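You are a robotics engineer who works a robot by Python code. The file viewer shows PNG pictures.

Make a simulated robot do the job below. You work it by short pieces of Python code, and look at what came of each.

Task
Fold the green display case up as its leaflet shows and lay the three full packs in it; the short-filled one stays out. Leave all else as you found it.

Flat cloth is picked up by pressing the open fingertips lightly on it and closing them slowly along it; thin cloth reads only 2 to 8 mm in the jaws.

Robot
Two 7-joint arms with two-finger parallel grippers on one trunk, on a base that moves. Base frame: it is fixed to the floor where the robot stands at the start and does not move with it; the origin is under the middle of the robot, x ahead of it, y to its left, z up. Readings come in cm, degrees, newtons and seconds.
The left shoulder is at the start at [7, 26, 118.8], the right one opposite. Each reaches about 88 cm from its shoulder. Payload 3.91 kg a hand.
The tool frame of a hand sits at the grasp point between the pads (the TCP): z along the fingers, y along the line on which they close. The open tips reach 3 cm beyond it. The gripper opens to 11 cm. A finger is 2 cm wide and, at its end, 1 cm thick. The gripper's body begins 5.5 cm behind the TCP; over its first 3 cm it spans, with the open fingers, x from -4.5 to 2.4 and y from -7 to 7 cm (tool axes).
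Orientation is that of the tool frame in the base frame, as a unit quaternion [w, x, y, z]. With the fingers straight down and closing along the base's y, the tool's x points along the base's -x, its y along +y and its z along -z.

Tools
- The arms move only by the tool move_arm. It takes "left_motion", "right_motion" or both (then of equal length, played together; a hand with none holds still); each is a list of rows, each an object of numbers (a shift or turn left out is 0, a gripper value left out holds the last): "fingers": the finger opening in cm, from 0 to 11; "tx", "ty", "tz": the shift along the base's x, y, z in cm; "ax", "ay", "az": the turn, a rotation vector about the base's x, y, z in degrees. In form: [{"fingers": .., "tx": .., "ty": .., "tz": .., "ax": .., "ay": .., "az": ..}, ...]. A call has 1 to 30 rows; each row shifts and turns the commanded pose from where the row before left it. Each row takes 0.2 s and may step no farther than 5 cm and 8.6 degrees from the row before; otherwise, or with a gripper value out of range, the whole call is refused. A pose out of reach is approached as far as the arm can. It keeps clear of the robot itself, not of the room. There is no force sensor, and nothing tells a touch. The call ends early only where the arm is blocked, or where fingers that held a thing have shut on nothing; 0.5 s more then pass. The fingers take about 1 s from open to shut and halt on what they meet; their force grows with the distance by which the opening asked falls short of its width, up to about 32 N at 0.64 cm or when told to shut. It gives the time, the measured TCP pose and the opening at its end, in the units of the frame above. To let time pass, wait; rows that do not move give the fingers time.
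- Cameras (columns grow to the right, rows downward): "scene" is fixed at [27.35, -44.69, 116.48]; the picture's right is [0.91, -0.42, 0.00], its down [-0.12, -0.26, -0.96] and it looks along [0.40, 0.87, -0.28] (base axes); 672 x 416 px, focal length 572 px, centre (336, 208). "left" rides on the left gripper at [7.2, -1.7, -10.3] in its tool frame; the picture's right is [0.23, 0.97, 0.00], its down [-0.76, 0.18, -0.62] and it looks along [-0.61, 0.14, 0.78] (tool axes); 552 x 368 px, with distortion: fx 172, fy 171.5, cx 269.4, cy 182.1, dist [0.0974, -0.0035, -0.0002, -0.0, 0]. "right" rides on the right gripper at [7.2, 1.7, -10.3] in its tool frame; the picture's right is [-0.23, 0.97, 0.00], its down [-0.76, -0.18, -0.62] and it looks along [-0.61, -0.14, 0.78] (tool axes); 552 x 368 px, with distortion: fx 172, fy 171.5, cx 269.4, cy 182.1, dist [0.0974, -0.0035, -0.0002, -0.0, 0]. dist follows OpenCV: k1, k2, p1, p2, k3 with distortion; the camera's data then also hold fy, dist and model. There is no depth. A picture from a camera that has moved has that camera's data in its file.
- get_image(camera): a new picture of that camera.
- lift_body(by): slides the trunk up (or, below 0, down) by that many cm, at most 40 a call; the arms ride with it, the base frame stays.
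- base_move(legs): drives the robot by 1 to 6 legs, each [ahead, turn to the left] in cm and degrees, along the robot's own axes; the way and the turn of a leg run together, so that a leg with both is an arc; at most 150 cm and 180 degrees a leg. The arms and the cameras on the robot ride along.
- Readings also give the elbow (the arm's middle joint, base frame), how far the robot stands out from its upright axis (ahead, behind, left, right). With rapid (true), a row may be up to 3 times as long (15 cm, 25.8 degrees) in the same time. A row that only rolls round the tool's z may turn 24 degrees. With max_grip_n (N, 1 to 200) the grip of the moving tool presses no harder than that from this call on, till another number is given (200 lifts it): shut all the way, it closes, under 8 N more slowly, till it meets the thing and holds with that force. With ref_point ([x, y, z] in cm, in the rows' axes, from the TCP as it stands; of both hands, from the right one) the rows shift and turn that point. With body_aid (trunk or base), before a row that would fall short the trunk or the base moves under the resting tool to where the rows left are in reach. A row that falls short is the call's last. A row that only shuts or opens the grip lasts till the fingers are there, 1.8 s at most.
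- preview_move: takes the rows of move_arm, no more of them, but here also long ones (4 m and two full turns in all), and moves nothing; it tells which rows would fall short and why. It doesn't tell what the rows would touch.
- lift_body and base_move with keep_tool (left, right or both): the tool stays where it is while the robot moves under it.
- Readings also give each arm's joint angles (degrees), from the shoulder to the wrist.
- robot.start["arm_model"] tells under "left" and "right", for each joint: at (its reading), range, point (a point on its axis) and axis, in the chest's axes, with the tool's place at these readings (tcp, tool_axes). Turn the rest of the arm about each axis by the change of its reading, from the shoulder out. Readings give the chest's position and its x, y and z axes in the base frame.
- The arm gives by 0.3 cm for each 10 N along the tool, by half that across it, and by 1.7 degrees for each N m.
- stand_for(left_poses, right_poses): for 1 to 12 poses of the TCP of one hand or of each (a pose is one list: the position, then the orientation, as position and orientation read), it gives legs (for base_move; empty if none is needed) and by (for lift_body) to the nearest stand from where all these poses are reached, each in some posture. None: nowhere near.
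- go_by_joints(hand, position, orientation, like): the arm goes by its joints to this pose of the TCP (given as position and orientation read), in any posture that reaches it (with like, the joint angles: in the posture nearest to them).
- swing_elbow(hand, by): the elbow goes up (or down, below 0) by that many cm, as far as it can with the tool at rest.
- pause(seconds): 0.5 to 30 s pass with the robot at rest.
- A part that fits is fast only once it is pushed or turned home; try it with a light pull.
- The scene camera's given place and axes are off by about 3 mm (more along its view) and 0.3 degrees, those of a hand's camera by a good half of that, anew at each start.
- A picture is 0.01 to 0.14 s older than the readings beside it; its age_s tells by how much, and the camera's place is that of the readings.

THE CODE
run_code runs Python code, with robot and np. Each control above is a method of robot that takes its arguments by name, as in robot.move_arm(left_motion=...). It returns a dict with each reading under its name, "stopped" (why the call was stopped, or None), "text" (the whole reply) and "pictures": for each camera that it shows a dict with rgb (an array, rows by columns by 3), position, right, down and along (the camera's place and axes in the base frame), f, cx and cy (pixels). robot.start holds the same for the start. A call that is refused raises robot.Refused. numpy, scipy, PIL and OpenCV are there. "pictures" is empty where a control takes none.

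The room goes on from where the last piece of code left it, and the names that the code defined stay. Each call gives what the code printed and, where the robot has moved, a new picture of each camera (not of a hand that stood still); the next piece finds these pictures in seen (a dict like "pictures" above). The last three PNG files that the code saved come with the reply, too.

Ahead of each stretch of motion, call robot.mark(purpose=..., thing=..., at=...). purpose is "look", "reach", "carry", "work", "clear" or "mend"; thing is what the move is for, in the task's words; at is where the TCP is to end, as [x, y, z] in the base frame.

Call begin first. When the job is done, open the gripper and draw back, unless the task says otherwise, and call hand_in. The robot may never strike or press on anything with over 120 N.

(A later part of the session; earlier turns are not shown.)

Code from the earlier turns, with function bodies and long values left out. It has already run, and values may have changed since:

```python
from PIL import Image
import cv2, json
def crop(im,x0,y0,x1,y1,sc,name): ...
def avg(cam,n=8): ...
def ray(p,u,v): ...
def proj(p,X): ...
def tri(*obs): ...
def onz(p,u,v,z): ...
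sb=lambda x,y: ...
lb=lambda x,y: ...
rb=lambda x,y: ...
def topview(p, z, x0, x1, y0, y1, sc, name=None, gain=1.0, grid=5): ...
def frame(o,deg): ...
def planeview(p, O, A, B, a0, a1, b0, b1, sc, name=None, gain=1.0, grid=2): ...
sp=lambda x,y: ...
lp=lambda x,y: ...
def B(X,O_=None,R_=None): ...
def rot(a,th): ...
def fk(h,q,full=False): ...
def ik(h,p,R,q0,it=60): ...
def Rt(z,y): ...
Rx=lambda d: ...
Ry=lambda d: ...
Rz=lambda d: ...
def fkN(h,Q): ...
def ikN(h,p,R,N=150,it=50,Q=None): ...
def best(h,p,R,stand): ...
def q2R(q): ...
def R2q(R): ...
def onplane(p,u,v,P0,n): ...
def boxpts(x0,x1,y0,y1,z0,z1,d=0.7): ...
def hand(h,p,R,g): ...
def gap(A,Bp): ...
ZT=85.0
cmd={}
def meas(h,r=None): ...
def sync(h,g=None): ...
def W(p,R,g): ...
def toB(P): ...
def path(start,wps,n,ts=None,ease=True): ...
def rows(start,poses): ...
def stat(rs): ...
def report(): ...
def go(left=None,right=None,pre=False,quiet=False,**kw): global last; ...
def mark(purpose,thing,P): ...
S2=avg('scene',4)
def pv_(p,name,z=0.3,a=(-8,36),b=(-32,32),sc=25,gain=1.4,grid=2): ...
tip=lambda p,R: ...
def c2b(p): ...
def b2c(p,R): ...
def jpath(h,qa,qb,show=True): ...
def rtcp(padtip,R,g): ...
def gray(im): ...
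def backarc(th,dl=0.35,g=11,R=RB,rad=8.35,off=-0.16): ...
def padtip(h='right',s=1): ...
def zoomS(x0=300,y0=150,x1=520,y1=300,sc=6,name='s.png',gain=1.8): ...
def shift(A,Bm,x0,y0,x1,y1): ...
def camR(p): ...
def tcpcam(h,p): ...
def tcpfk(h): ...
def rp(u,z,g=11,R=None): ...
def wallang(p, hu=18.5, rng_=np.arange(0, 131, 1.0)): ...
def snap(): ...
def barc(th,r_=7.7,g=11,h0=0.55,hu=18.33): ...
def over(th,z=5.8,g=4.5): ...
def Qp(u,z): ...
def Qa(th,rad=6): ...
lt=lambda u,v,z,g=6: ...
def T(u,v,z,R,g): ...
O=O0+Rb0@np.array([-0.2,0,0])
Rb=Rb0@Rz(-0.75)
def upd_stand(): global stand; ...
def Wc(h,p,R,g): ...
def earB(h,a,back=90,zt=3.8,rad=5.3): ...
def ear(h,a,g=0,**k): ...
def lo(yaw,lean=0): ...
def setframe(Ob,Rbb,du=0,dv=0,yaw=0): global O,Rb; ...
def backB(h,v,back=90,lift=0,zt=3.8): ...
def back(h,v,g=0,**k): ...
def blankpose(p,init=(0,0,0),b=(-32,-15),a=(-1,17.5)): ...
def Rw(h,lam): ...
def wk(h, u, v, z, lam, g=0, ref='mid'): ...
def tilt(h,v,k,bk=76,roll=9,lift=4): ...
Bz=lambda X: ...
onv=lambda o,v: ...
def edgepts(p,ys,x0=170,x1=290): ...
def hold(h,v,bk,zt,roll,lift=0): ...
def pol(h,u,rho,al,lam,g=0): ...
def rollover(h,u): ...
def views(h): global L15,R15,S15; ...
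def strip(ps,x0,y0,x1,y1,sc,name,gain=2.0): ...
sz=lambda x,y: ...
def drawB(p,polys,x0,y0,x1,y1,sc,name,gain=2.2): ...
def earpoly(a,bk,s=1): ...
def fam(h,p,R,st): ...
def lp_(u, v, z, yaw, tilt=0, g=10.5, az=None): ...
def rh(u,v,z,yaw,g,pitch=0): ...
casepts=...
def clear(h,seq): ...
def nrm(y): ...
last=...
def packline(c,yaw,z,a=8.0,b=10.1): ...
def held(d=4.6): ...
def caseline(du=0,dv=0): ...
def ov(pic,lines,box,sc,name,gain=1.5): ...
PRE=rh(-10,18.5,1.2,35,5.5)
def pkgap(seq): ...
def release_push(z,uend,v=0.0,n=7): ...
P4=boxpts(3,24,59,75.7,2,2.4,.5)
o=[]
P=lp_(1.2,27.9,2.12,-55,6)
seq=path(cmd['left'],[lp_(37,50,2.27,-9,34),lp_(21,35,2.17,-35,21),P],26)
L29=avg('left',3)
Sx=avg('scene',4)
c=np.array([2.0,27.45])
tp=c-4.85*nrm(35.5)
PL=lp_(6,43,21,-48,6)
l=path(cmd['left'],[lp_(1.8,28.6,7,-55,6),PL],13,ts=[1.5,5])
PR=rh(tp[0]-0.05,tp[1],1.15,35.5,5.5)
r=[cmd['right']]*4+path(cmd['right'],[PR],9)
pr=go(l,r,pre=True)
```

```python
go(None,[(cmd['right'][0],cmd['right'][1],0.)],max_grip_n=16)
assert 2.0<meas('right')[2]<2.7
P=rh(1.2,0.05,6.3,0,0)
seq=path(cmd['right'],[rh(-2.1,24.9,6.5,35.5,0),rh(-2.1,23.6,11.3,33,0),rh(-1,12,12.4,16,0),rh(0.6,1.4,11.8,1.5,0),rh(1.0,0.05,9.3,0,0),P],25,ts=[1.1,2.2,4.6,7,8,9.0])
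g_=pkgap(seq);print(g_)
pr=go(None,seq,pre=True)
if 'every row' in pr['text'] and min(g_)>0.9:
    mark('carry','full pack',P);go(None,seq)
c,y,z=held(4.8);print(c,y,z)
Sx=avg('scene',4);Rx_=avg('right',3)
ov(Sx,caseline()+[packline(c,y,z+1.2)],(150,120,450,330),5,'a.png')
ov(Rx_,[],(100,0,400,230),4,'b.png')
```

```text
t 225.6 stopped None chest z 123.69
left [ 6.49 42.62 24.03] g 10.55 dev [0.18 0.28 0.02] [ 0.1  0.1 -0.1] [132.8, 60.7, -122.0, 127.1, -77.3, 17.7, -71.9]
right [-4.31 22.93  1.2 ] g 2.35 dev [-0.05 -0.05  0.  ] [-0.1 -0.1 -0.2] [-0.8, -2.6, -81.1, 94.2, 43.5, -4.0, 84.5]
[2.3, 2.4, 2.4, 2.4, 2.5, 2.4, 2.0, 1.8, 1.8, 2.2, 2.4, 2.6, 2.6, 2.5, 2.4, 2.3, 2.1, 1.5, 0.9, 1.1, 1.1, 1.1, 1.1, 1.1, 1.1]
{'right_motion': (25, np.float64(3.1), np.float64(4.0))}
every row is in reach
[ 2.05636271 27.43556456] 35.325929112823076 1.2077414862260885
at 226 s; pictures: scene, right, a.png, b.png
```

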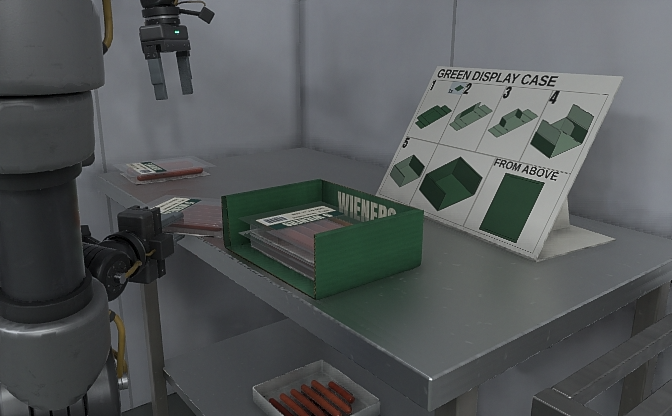

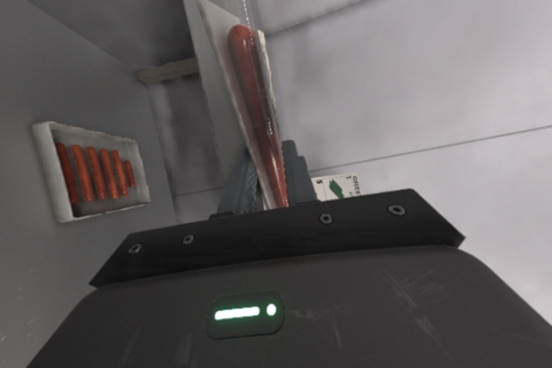

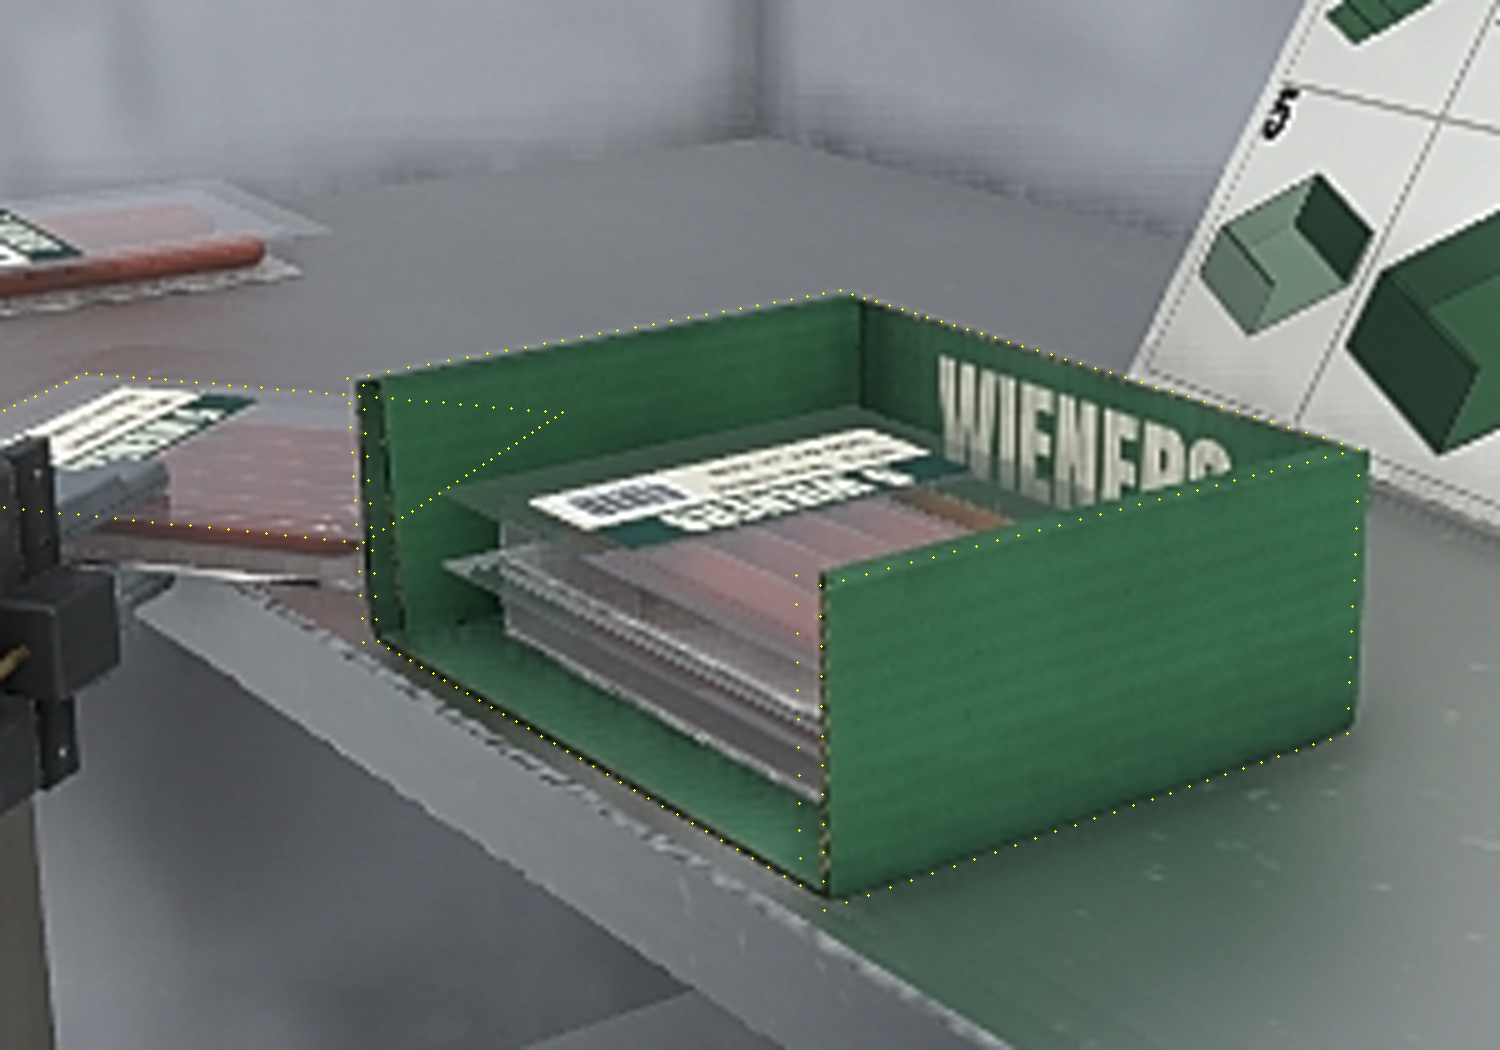

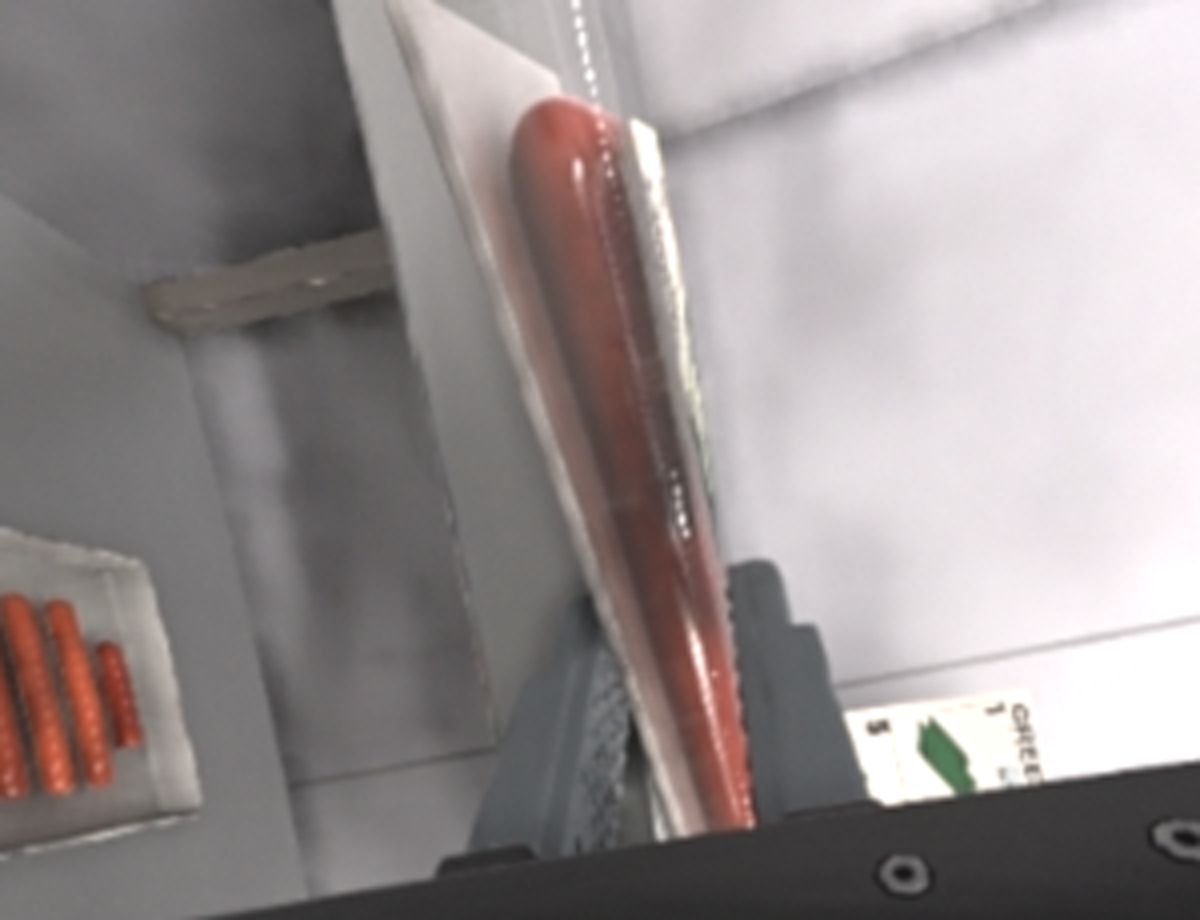

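```python
seq=path(cmd['right'],[rh(-2.1,24.9,6.5,35.5,0),rh(-2.1,23.6,11.3,33,0),rh(-1,12,12.4,16,0),rh(0.6,0.9,11.9,1.0,0),rh(1.0,0.05,9.3,0,0),P],25,ts=[1.1,2.2,4.6,7,8,9.0])
g_=pkgap(seq);print(g_)
mark('carry','full pack',P);go(None,seq)
c,y,z=held(4.8);print(c,y,z)
Sx=avg('scene',4);Rx_=avg('right',3)
ov(Sx,caseline()+[packline(c,y,z+1.2)],(150,120,450,330),5,'a.png')
ov(Rx_,[],(100,0,400,230),4,'b.png')
```

```text
[2.3, 2.4, 2.4, 2.4, 2.5, 2.4, 2.0, 1.8, 1.8, 2.2, 2.4, 2.6, 2.6, 2.6, 2.5, 2.3, 2.1, 1.7, 1.0, 1.1, 1.1, 1.1, 1.1, 1.1, 1.1]
t 230.9 stopped None chest z 123.72
left [ 6.49 42.53 24.  ] g 10.55 dev [ 0.19  0.18 -0.01] [ 0.1  0.1 -0.1] [132.7, 60.6, -122.0, 127.2, -77.2, 17.6, -71.8]
right [-1.74 -0.08  6.42] g 2.34 dev [-0.12 -0.21  0.07] [ 0.1 -0.1  0.1] [-11.5, 6.2, -71.2, 119.7, 66.8, 0.7, 68.2]
[ 6.06402754 -0.07529574] 0.06723336408157597 6.437343523173089
at 231 s; pictures: scene, right, a.png, b.png
```

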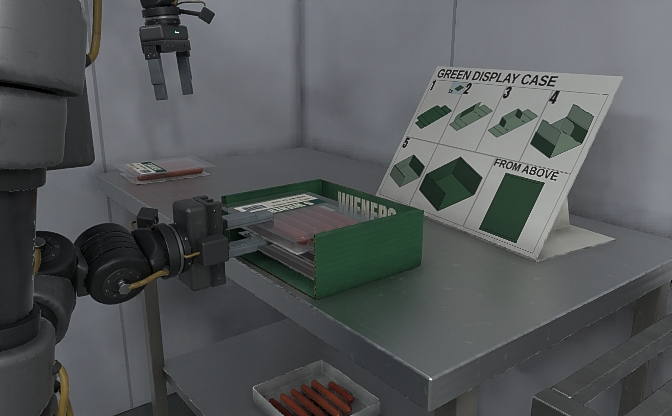

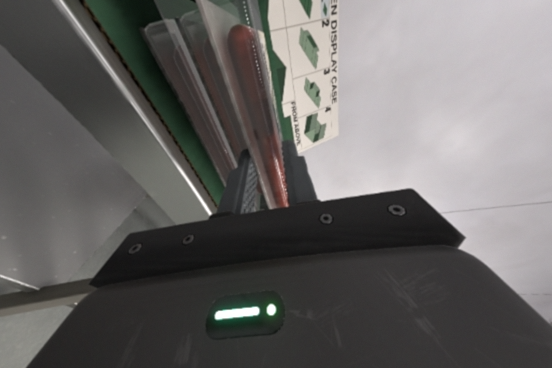

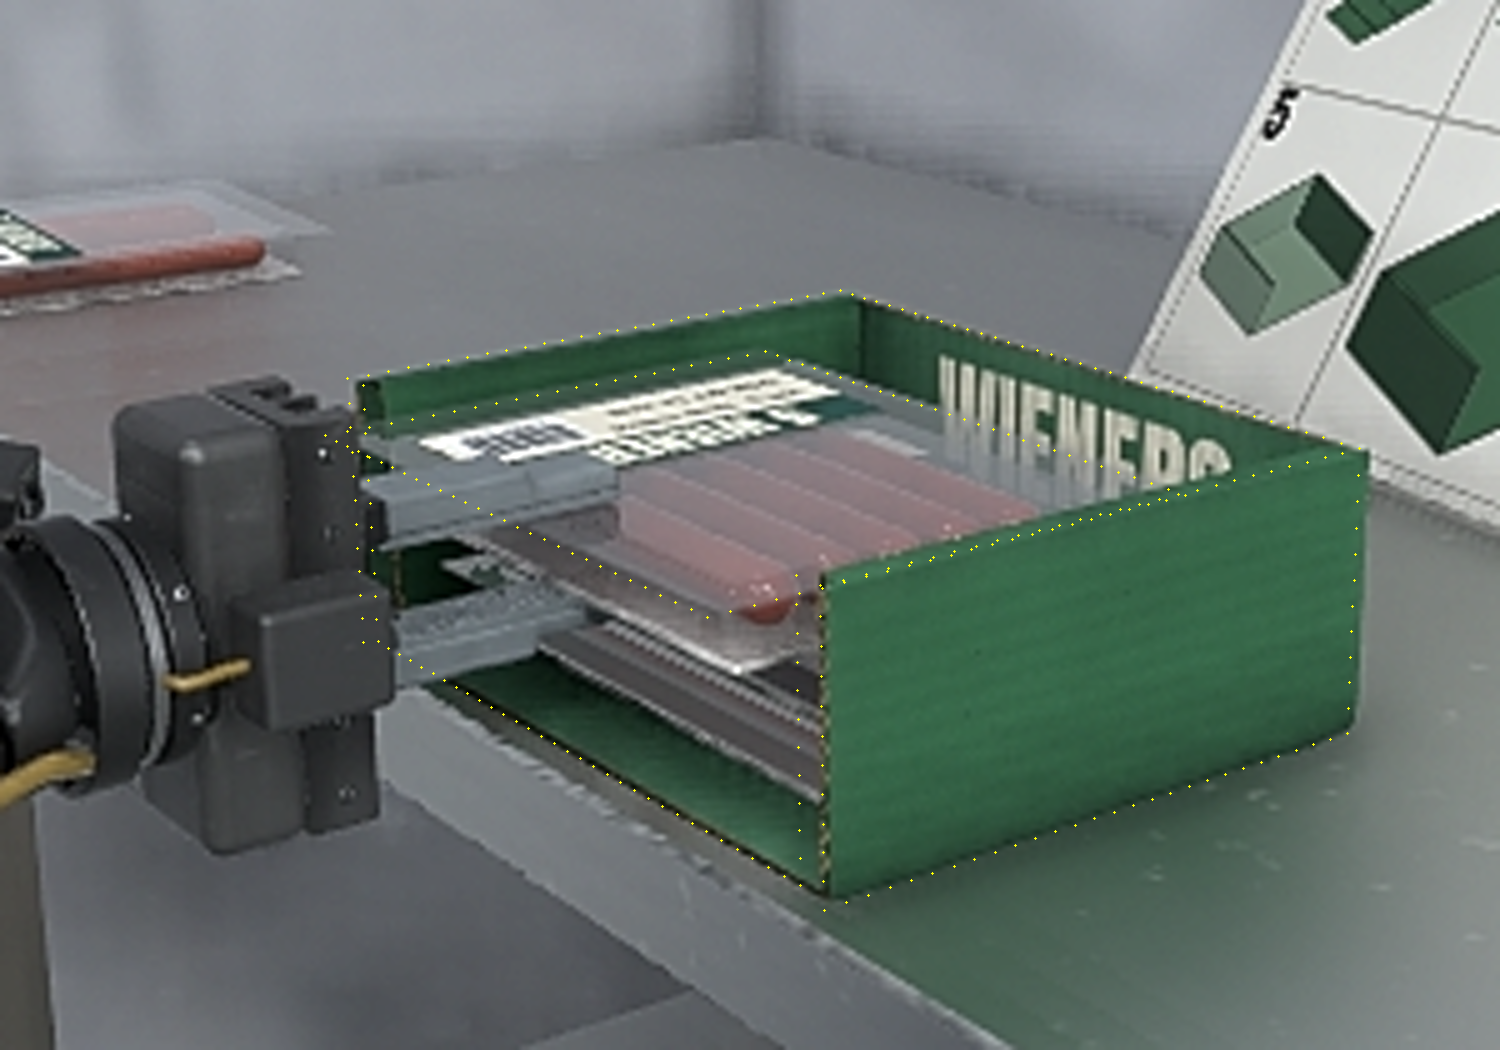

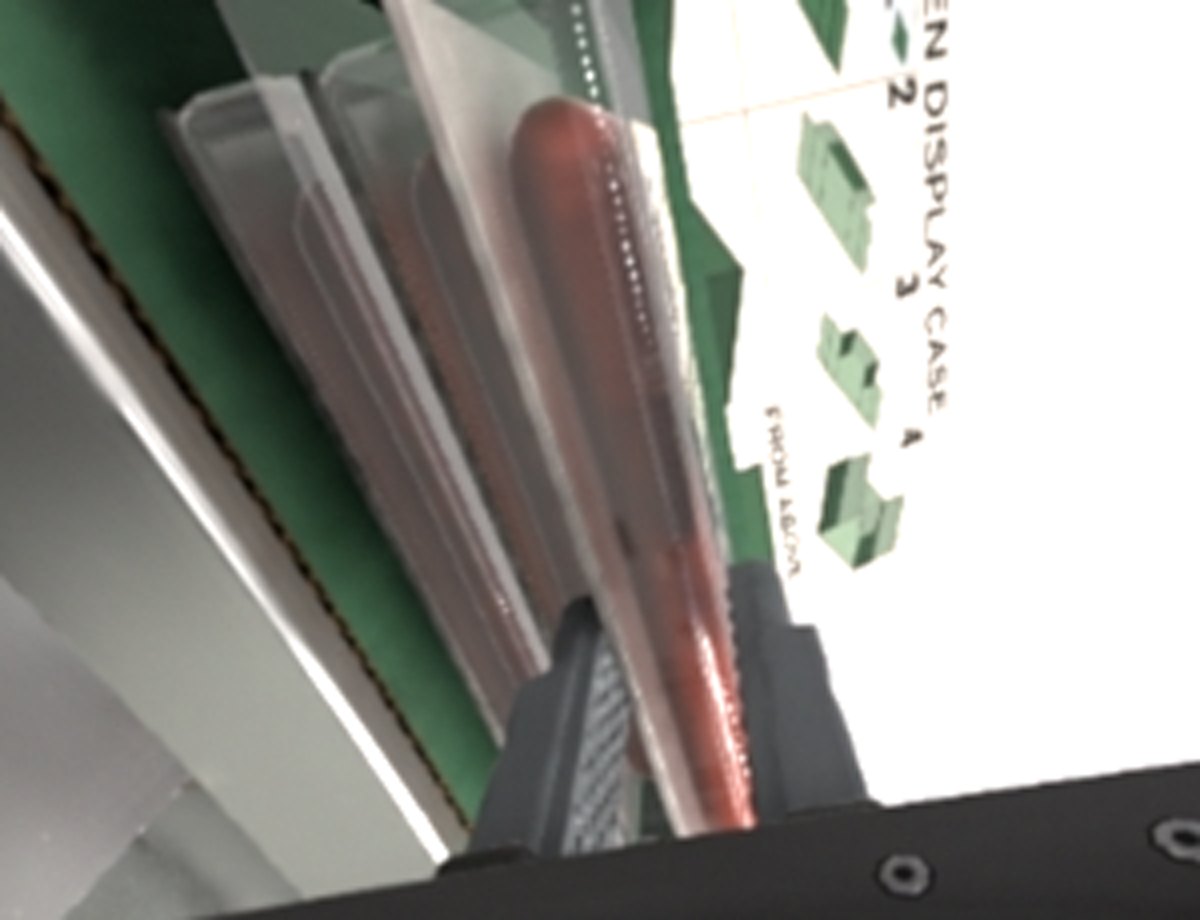

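```python
a=rh(1.2,0.05,6.3,0,3.8);b=rh(-3.0,-0.1,5.0,0,3.8)
mark('clear','full pack',b);go(None,[a]+path(a,[rh(-2.5,0,6.25,0,3.8),b],7,ts=[2,3]))
assert not last['stopped']
P=rh(1.7,-0.1,5.0,0,3.8);mark('carry','full pack',P);go(None,path(b,[P],7))
Sx=avg('scene',4);Rx_=avg('right',3)
ov(Sx,caseline()+[packline(np.array([9.8,-0.1]),0,7.5),packline(np.array([9.9,-0.1]),0,2.7)[2:4]],(150,120,450,330),5,'a.png')
ov(Rx_,[],(100,0,400,230),4,'b.png')
```

```text
t 233.1 stopped None chest z 123.72
left [ 6.49 42.53 24.01] g 10.55 dev [0.19 0.18 0.  ] [ 0.1  0.1 -0.1] [132.7, 60.6, -122.0, 127.2, -77.2, 17.6, -71.8]
right [-5.74 -0.05  5.28] g 3.78 dev [ 0.08 -0.03  0.23] [ 0.2 -0.2  0. ] [-16.8, 7.8, -73.5, 119.4, 67.2, 7.0, 69.3]
t 234.9 stopped None chest z 123.73
left [ 6.47 42.52 24.02] g 10.55 dev [0.17 0.18 0.01] [ 0.1 -0.1 -0.1] [132.7, 60.6, -122.0, 127.2, -77.2, 17.6, -71.8]
right [-1.21 -0.05  5.09] g 3.78 dev [-0.09 -0.03  0.04] [ 0.2 -0.1  0.2] [-11.1, 6.6, -70.1, 117.0, 66.1, 1.0, 71.3]
at 235 s; pictures: scene, right, a.png, b.png
```

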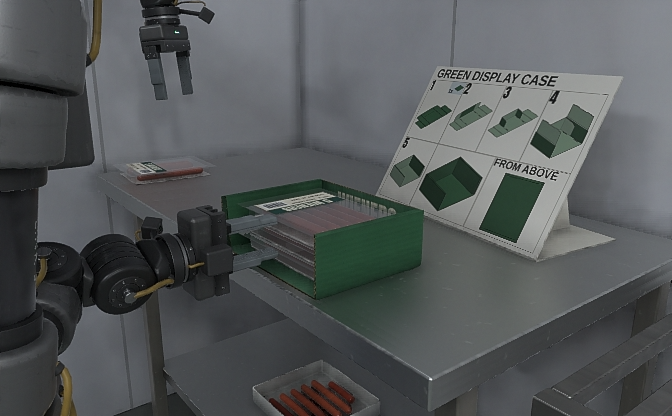

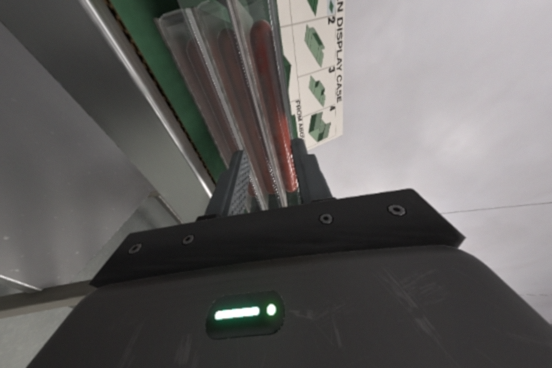

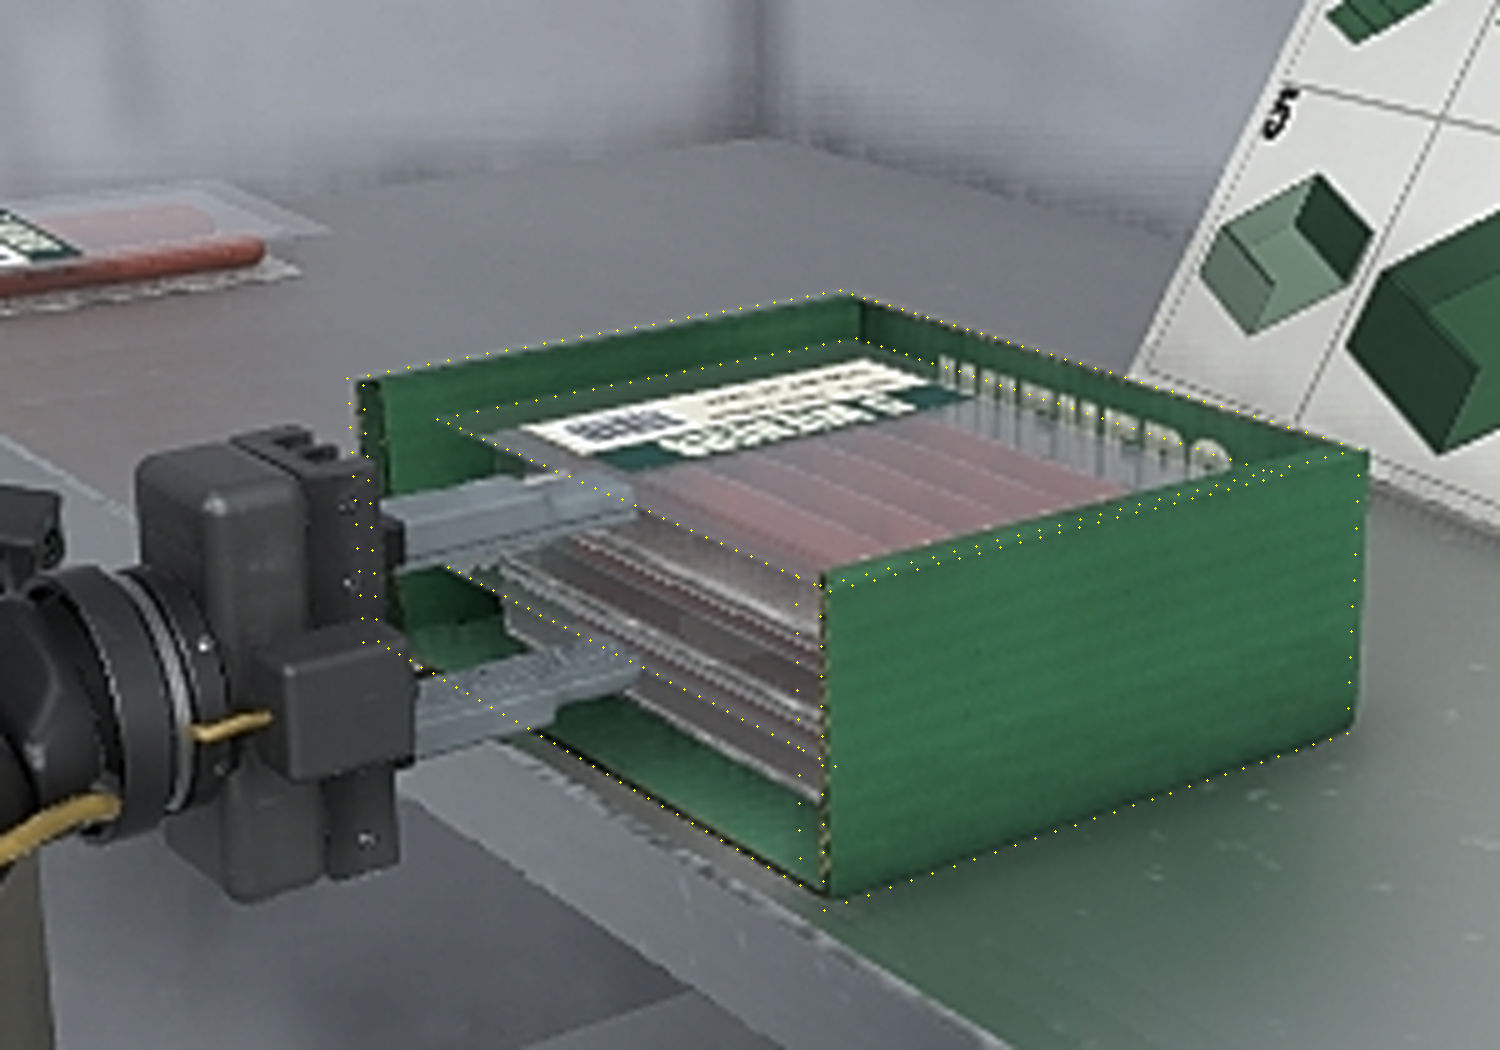

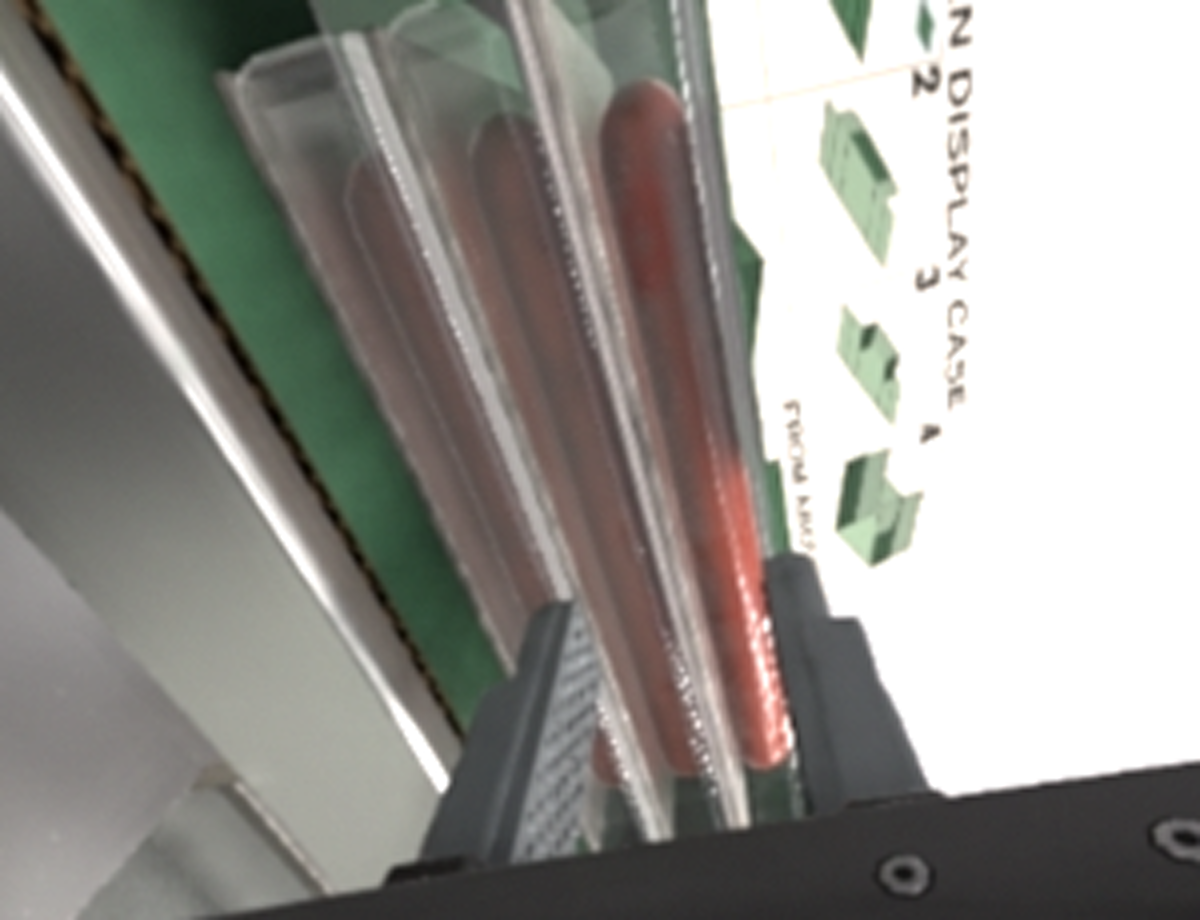

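```python
P=rh(6.2,-0.1,5.0,0,3.8,-1);mark('carry','green display case',P);go(None,path(cmd['right'],[rh(2.4,-0.1,5.0,0,3.8,-1),P],10,ts=[1,4.5]))
Sx=avg('scene',4);Rx_=avg('right',3)
ov(Sx,caseline(3.8)+[packline(np.array([14.3,-0.1]),0,7.5)],(170,110,470,320),5,'a.png')
ov(Rx_,[],(100,0,400,230),4,'b.png')
```

```text
t 237.2 stopped None chest z 123.73
left [ 6.46 42.52 24.02] g 10.55 dev [0.16 0.18 0.01] [ 0.1 -0.1 -0.1] [132.7, 60.6, -122.0, 127.2, -77.2, 17.6, -71.8]
right [ 3.2  -0.26  5.1 ] g 3.77 dev [-0.18 -0.24  0.1 ] [0.2 0.2 0.1] [-5.8, 5.6, -67.2, 113.3, 64.6, -3.2, 74.5]
at 237 s; pictures: scene, right, a.png, b.png
```

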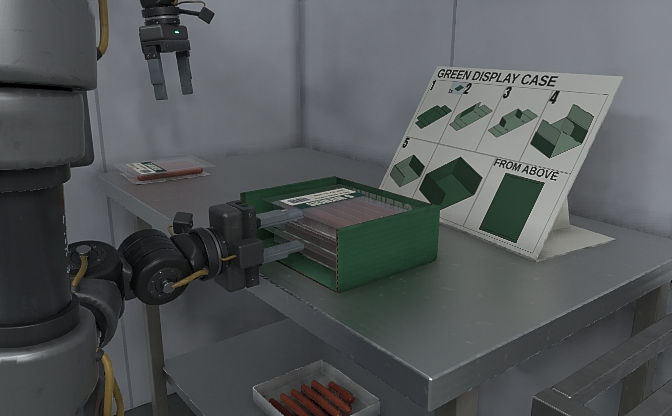

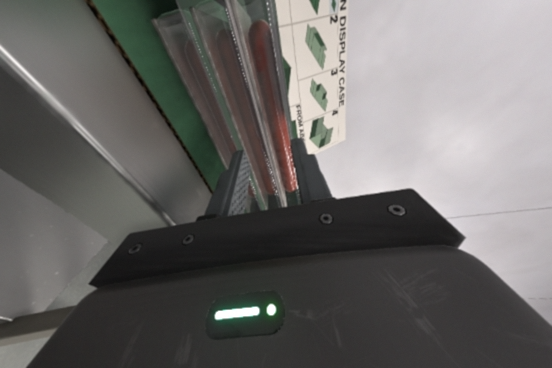

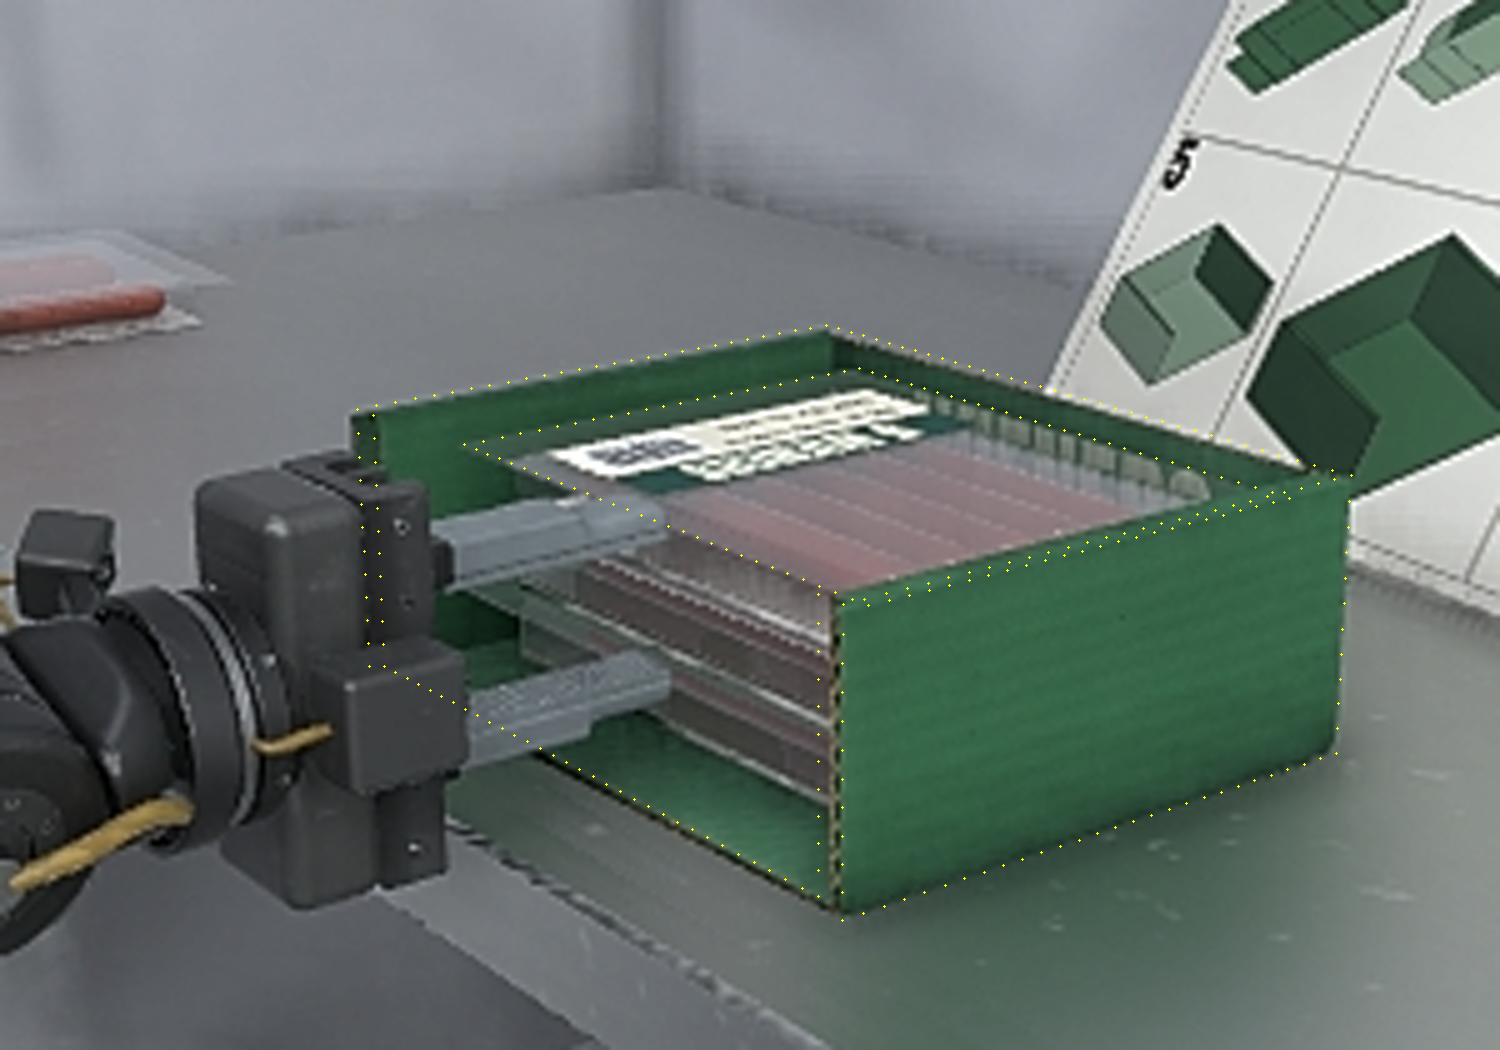

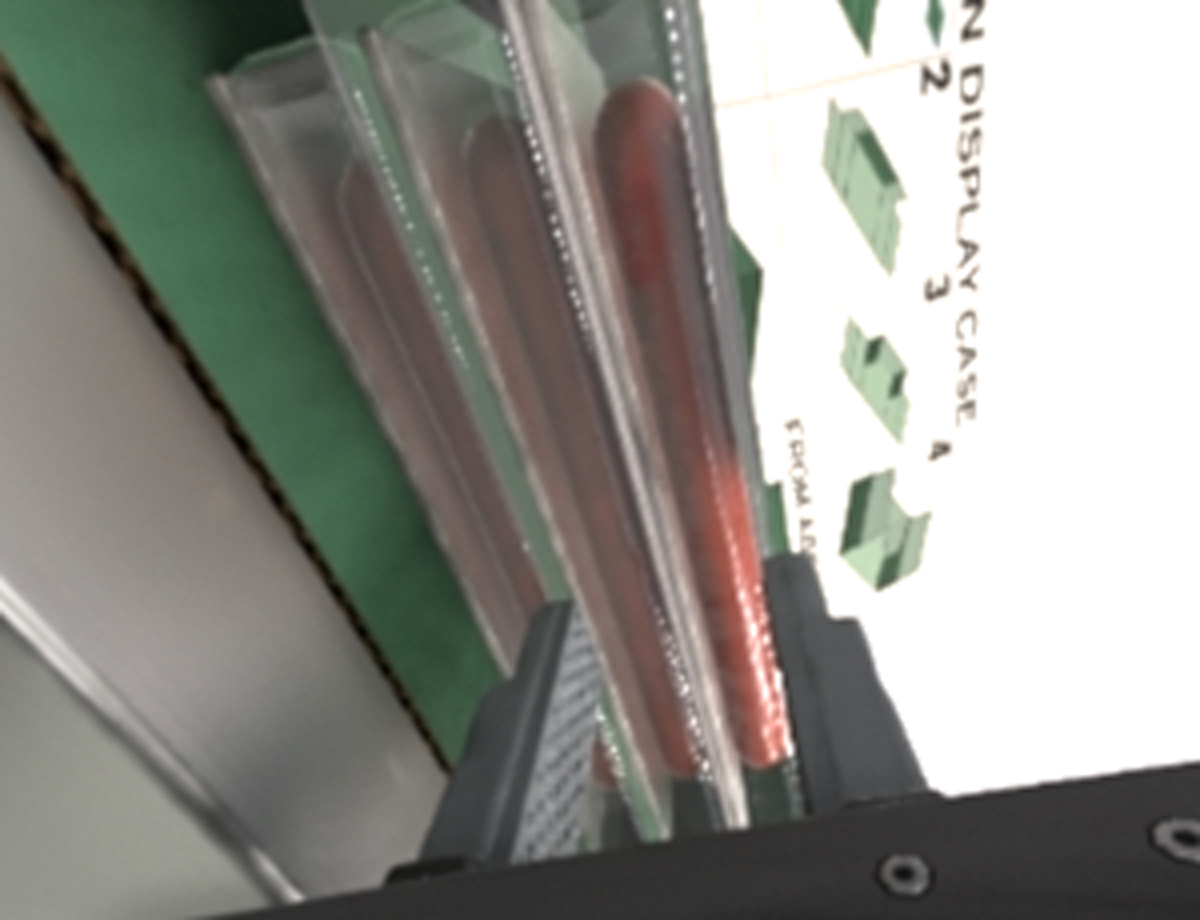

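```python
P=rh(-10,1,5.2,3,8)
seq=path(cmd['right'],[rh(3.5,-0.1,5.0,0,3.8,-0.8),P],10,ts=[1,4])
pr=go(None,seq,pre=True)
if 'every row' in pr['text']:
    mark('clear','green display case',P);go(None,seq)
Sx=avg('scene',5);Rx_=avg('right',4);Lx=avg('left',3)
ov(Sx,[],(200,150,460,310),6,'a.png',1.9)
# front view of the case from the right camera, on the plane of its open front
im=planeview(Rx_,O+[0,0,ZT]+3.6*Rb[:,0],np.array([0,0,1.]),Rb[:,1],-2,11,-8,15,50,'b.png',1.6,2)
A=np.clip(S2['rgb']*1.6,0,255).astype(np.uint8);Bn=np.clip(Sx['rgb']*1.6,0,255).astype(np.uint8)
Image.fromarray(cv2.resize(np.vstack([A,Bn]),None,fx=1.6,fy=1.6,interpolation=cv2.INTER_CUBIC)).save('c.png')
```

```text
{'right_motion': (10, np.float64(2.7), np.float64(0.6))}
right hand would fall short: row 9, 10 (row 9: the arm would meet the robot's body; short by 0.5 cm and 0.0 degrees; no clear posture reaches the last pose from here; it does with the base -10.0 cm ahead and 0.0 to the left; it does with the tool turned by [-3.0, 10.0, 11.0] degrees about the base axes; with body_aid the robot looks for a place from which the rows are in reach)
at 237 s; pictures: scene, a.png, b.png, c.png
```

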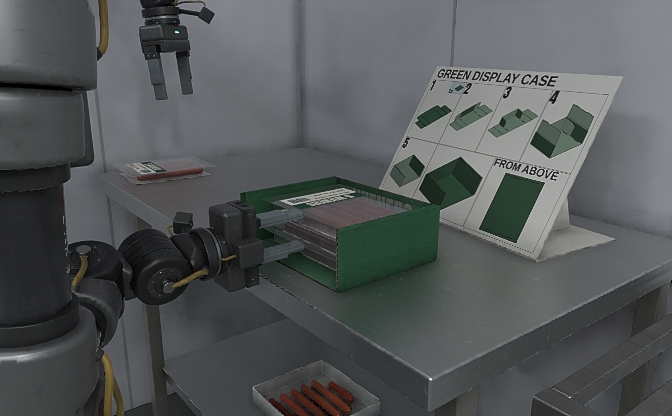

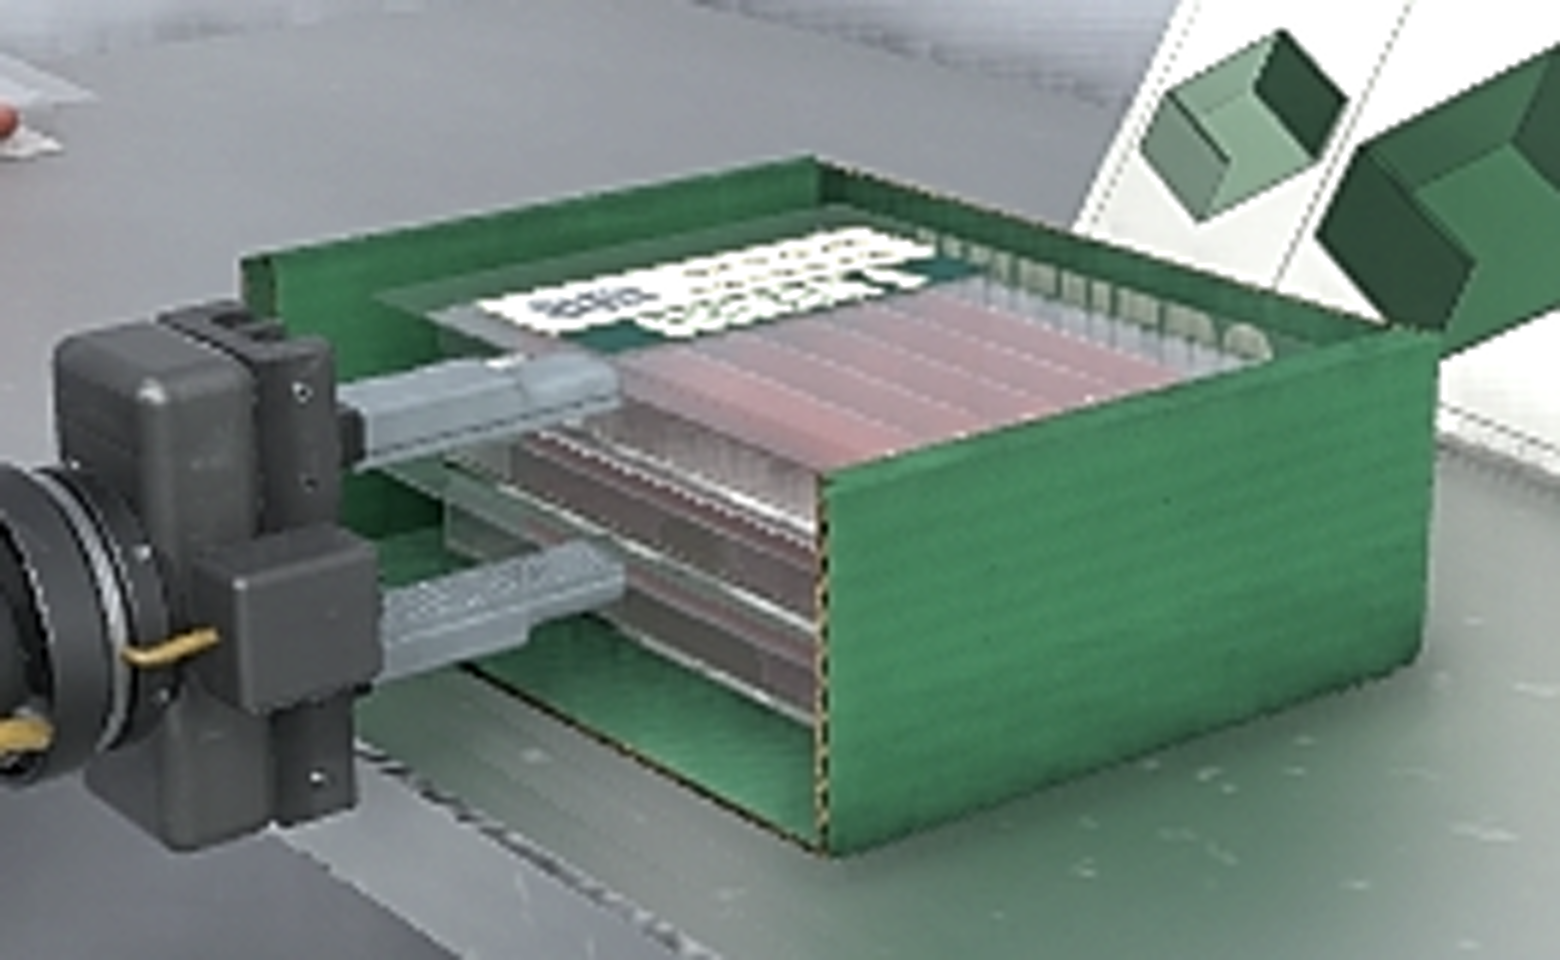

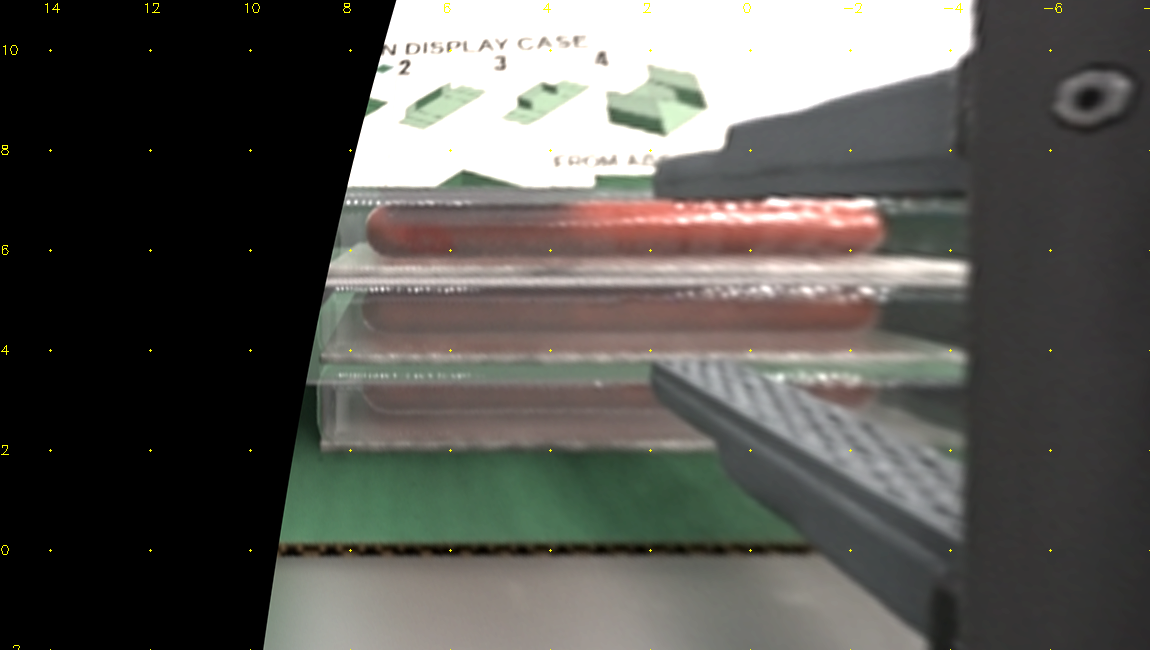

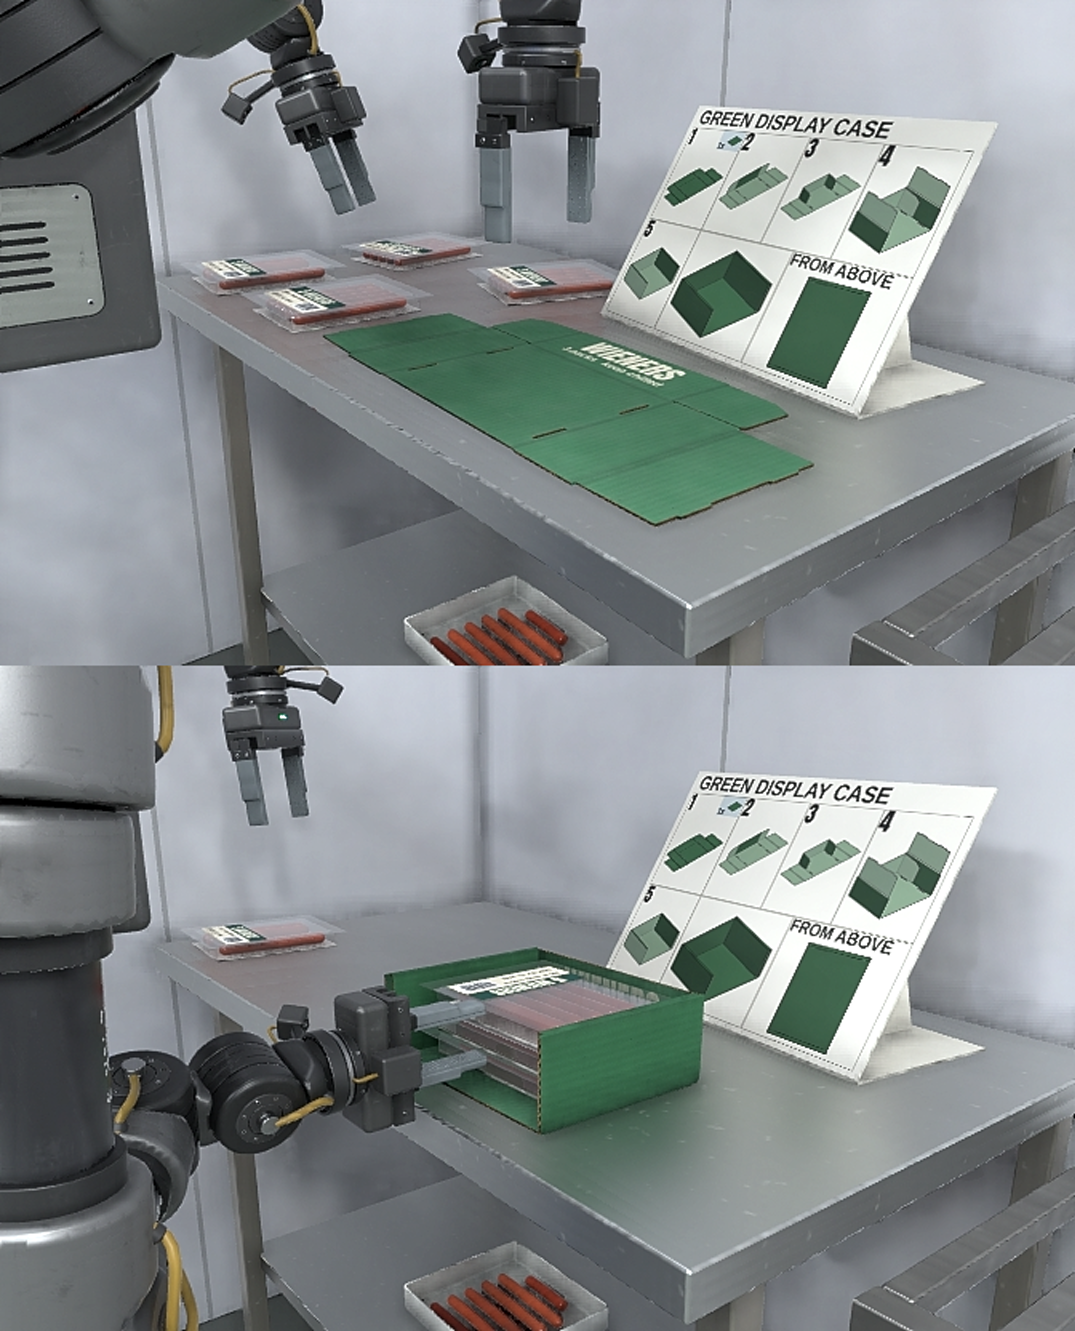

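```python
P=rh(-9,-1.5,5.2,12,8)
seq=path(cmd['right'],[rh(3.5,-0.1,5.0,0,3.8,-0.8),P],10,ts=[1,4])
pr=go(None,seq,pre=True)
if 'every row' in pr['text']:
    mark('clear','green display case',P);go(None,seq)
    Sx=avg('scene',5);Rx_=avg('right',4)
    ov(Sx,[],(200,150,460,310),6,'a.png',1.9)
    im=planeview(Rx_,O+[0,0,ZT]+3.6*Rb[:,0],np.array([0,0,1.]),Rb[:,1],-2,11,-15,15,48,'b.png',1.8,2)
```

```text
{'right_motion': (10, np.float64(2.5), np.float64(2.5))}
every row is in reach
t 239.8 stopped None chest z 123.69
left [ 6.49 42.53 24.01] g 10.55 dev [0.19 0.18 0.  ] [ 0.1  0.1 -0.1] [132.7, 60.6, -122.0, 127.2, -77.2, 17.6, -71.8]
right [-11.85  -2.07   5.37] g 8.02 dev [-0.09 -0.03  0.12] [ 0.1 -0.1 -0.1] [-20.3, 21.4, -79.7, 127.3, 62.3, 9.2, 71.6]
at 240 s; pictures: scene, right, a.png, b.png
```

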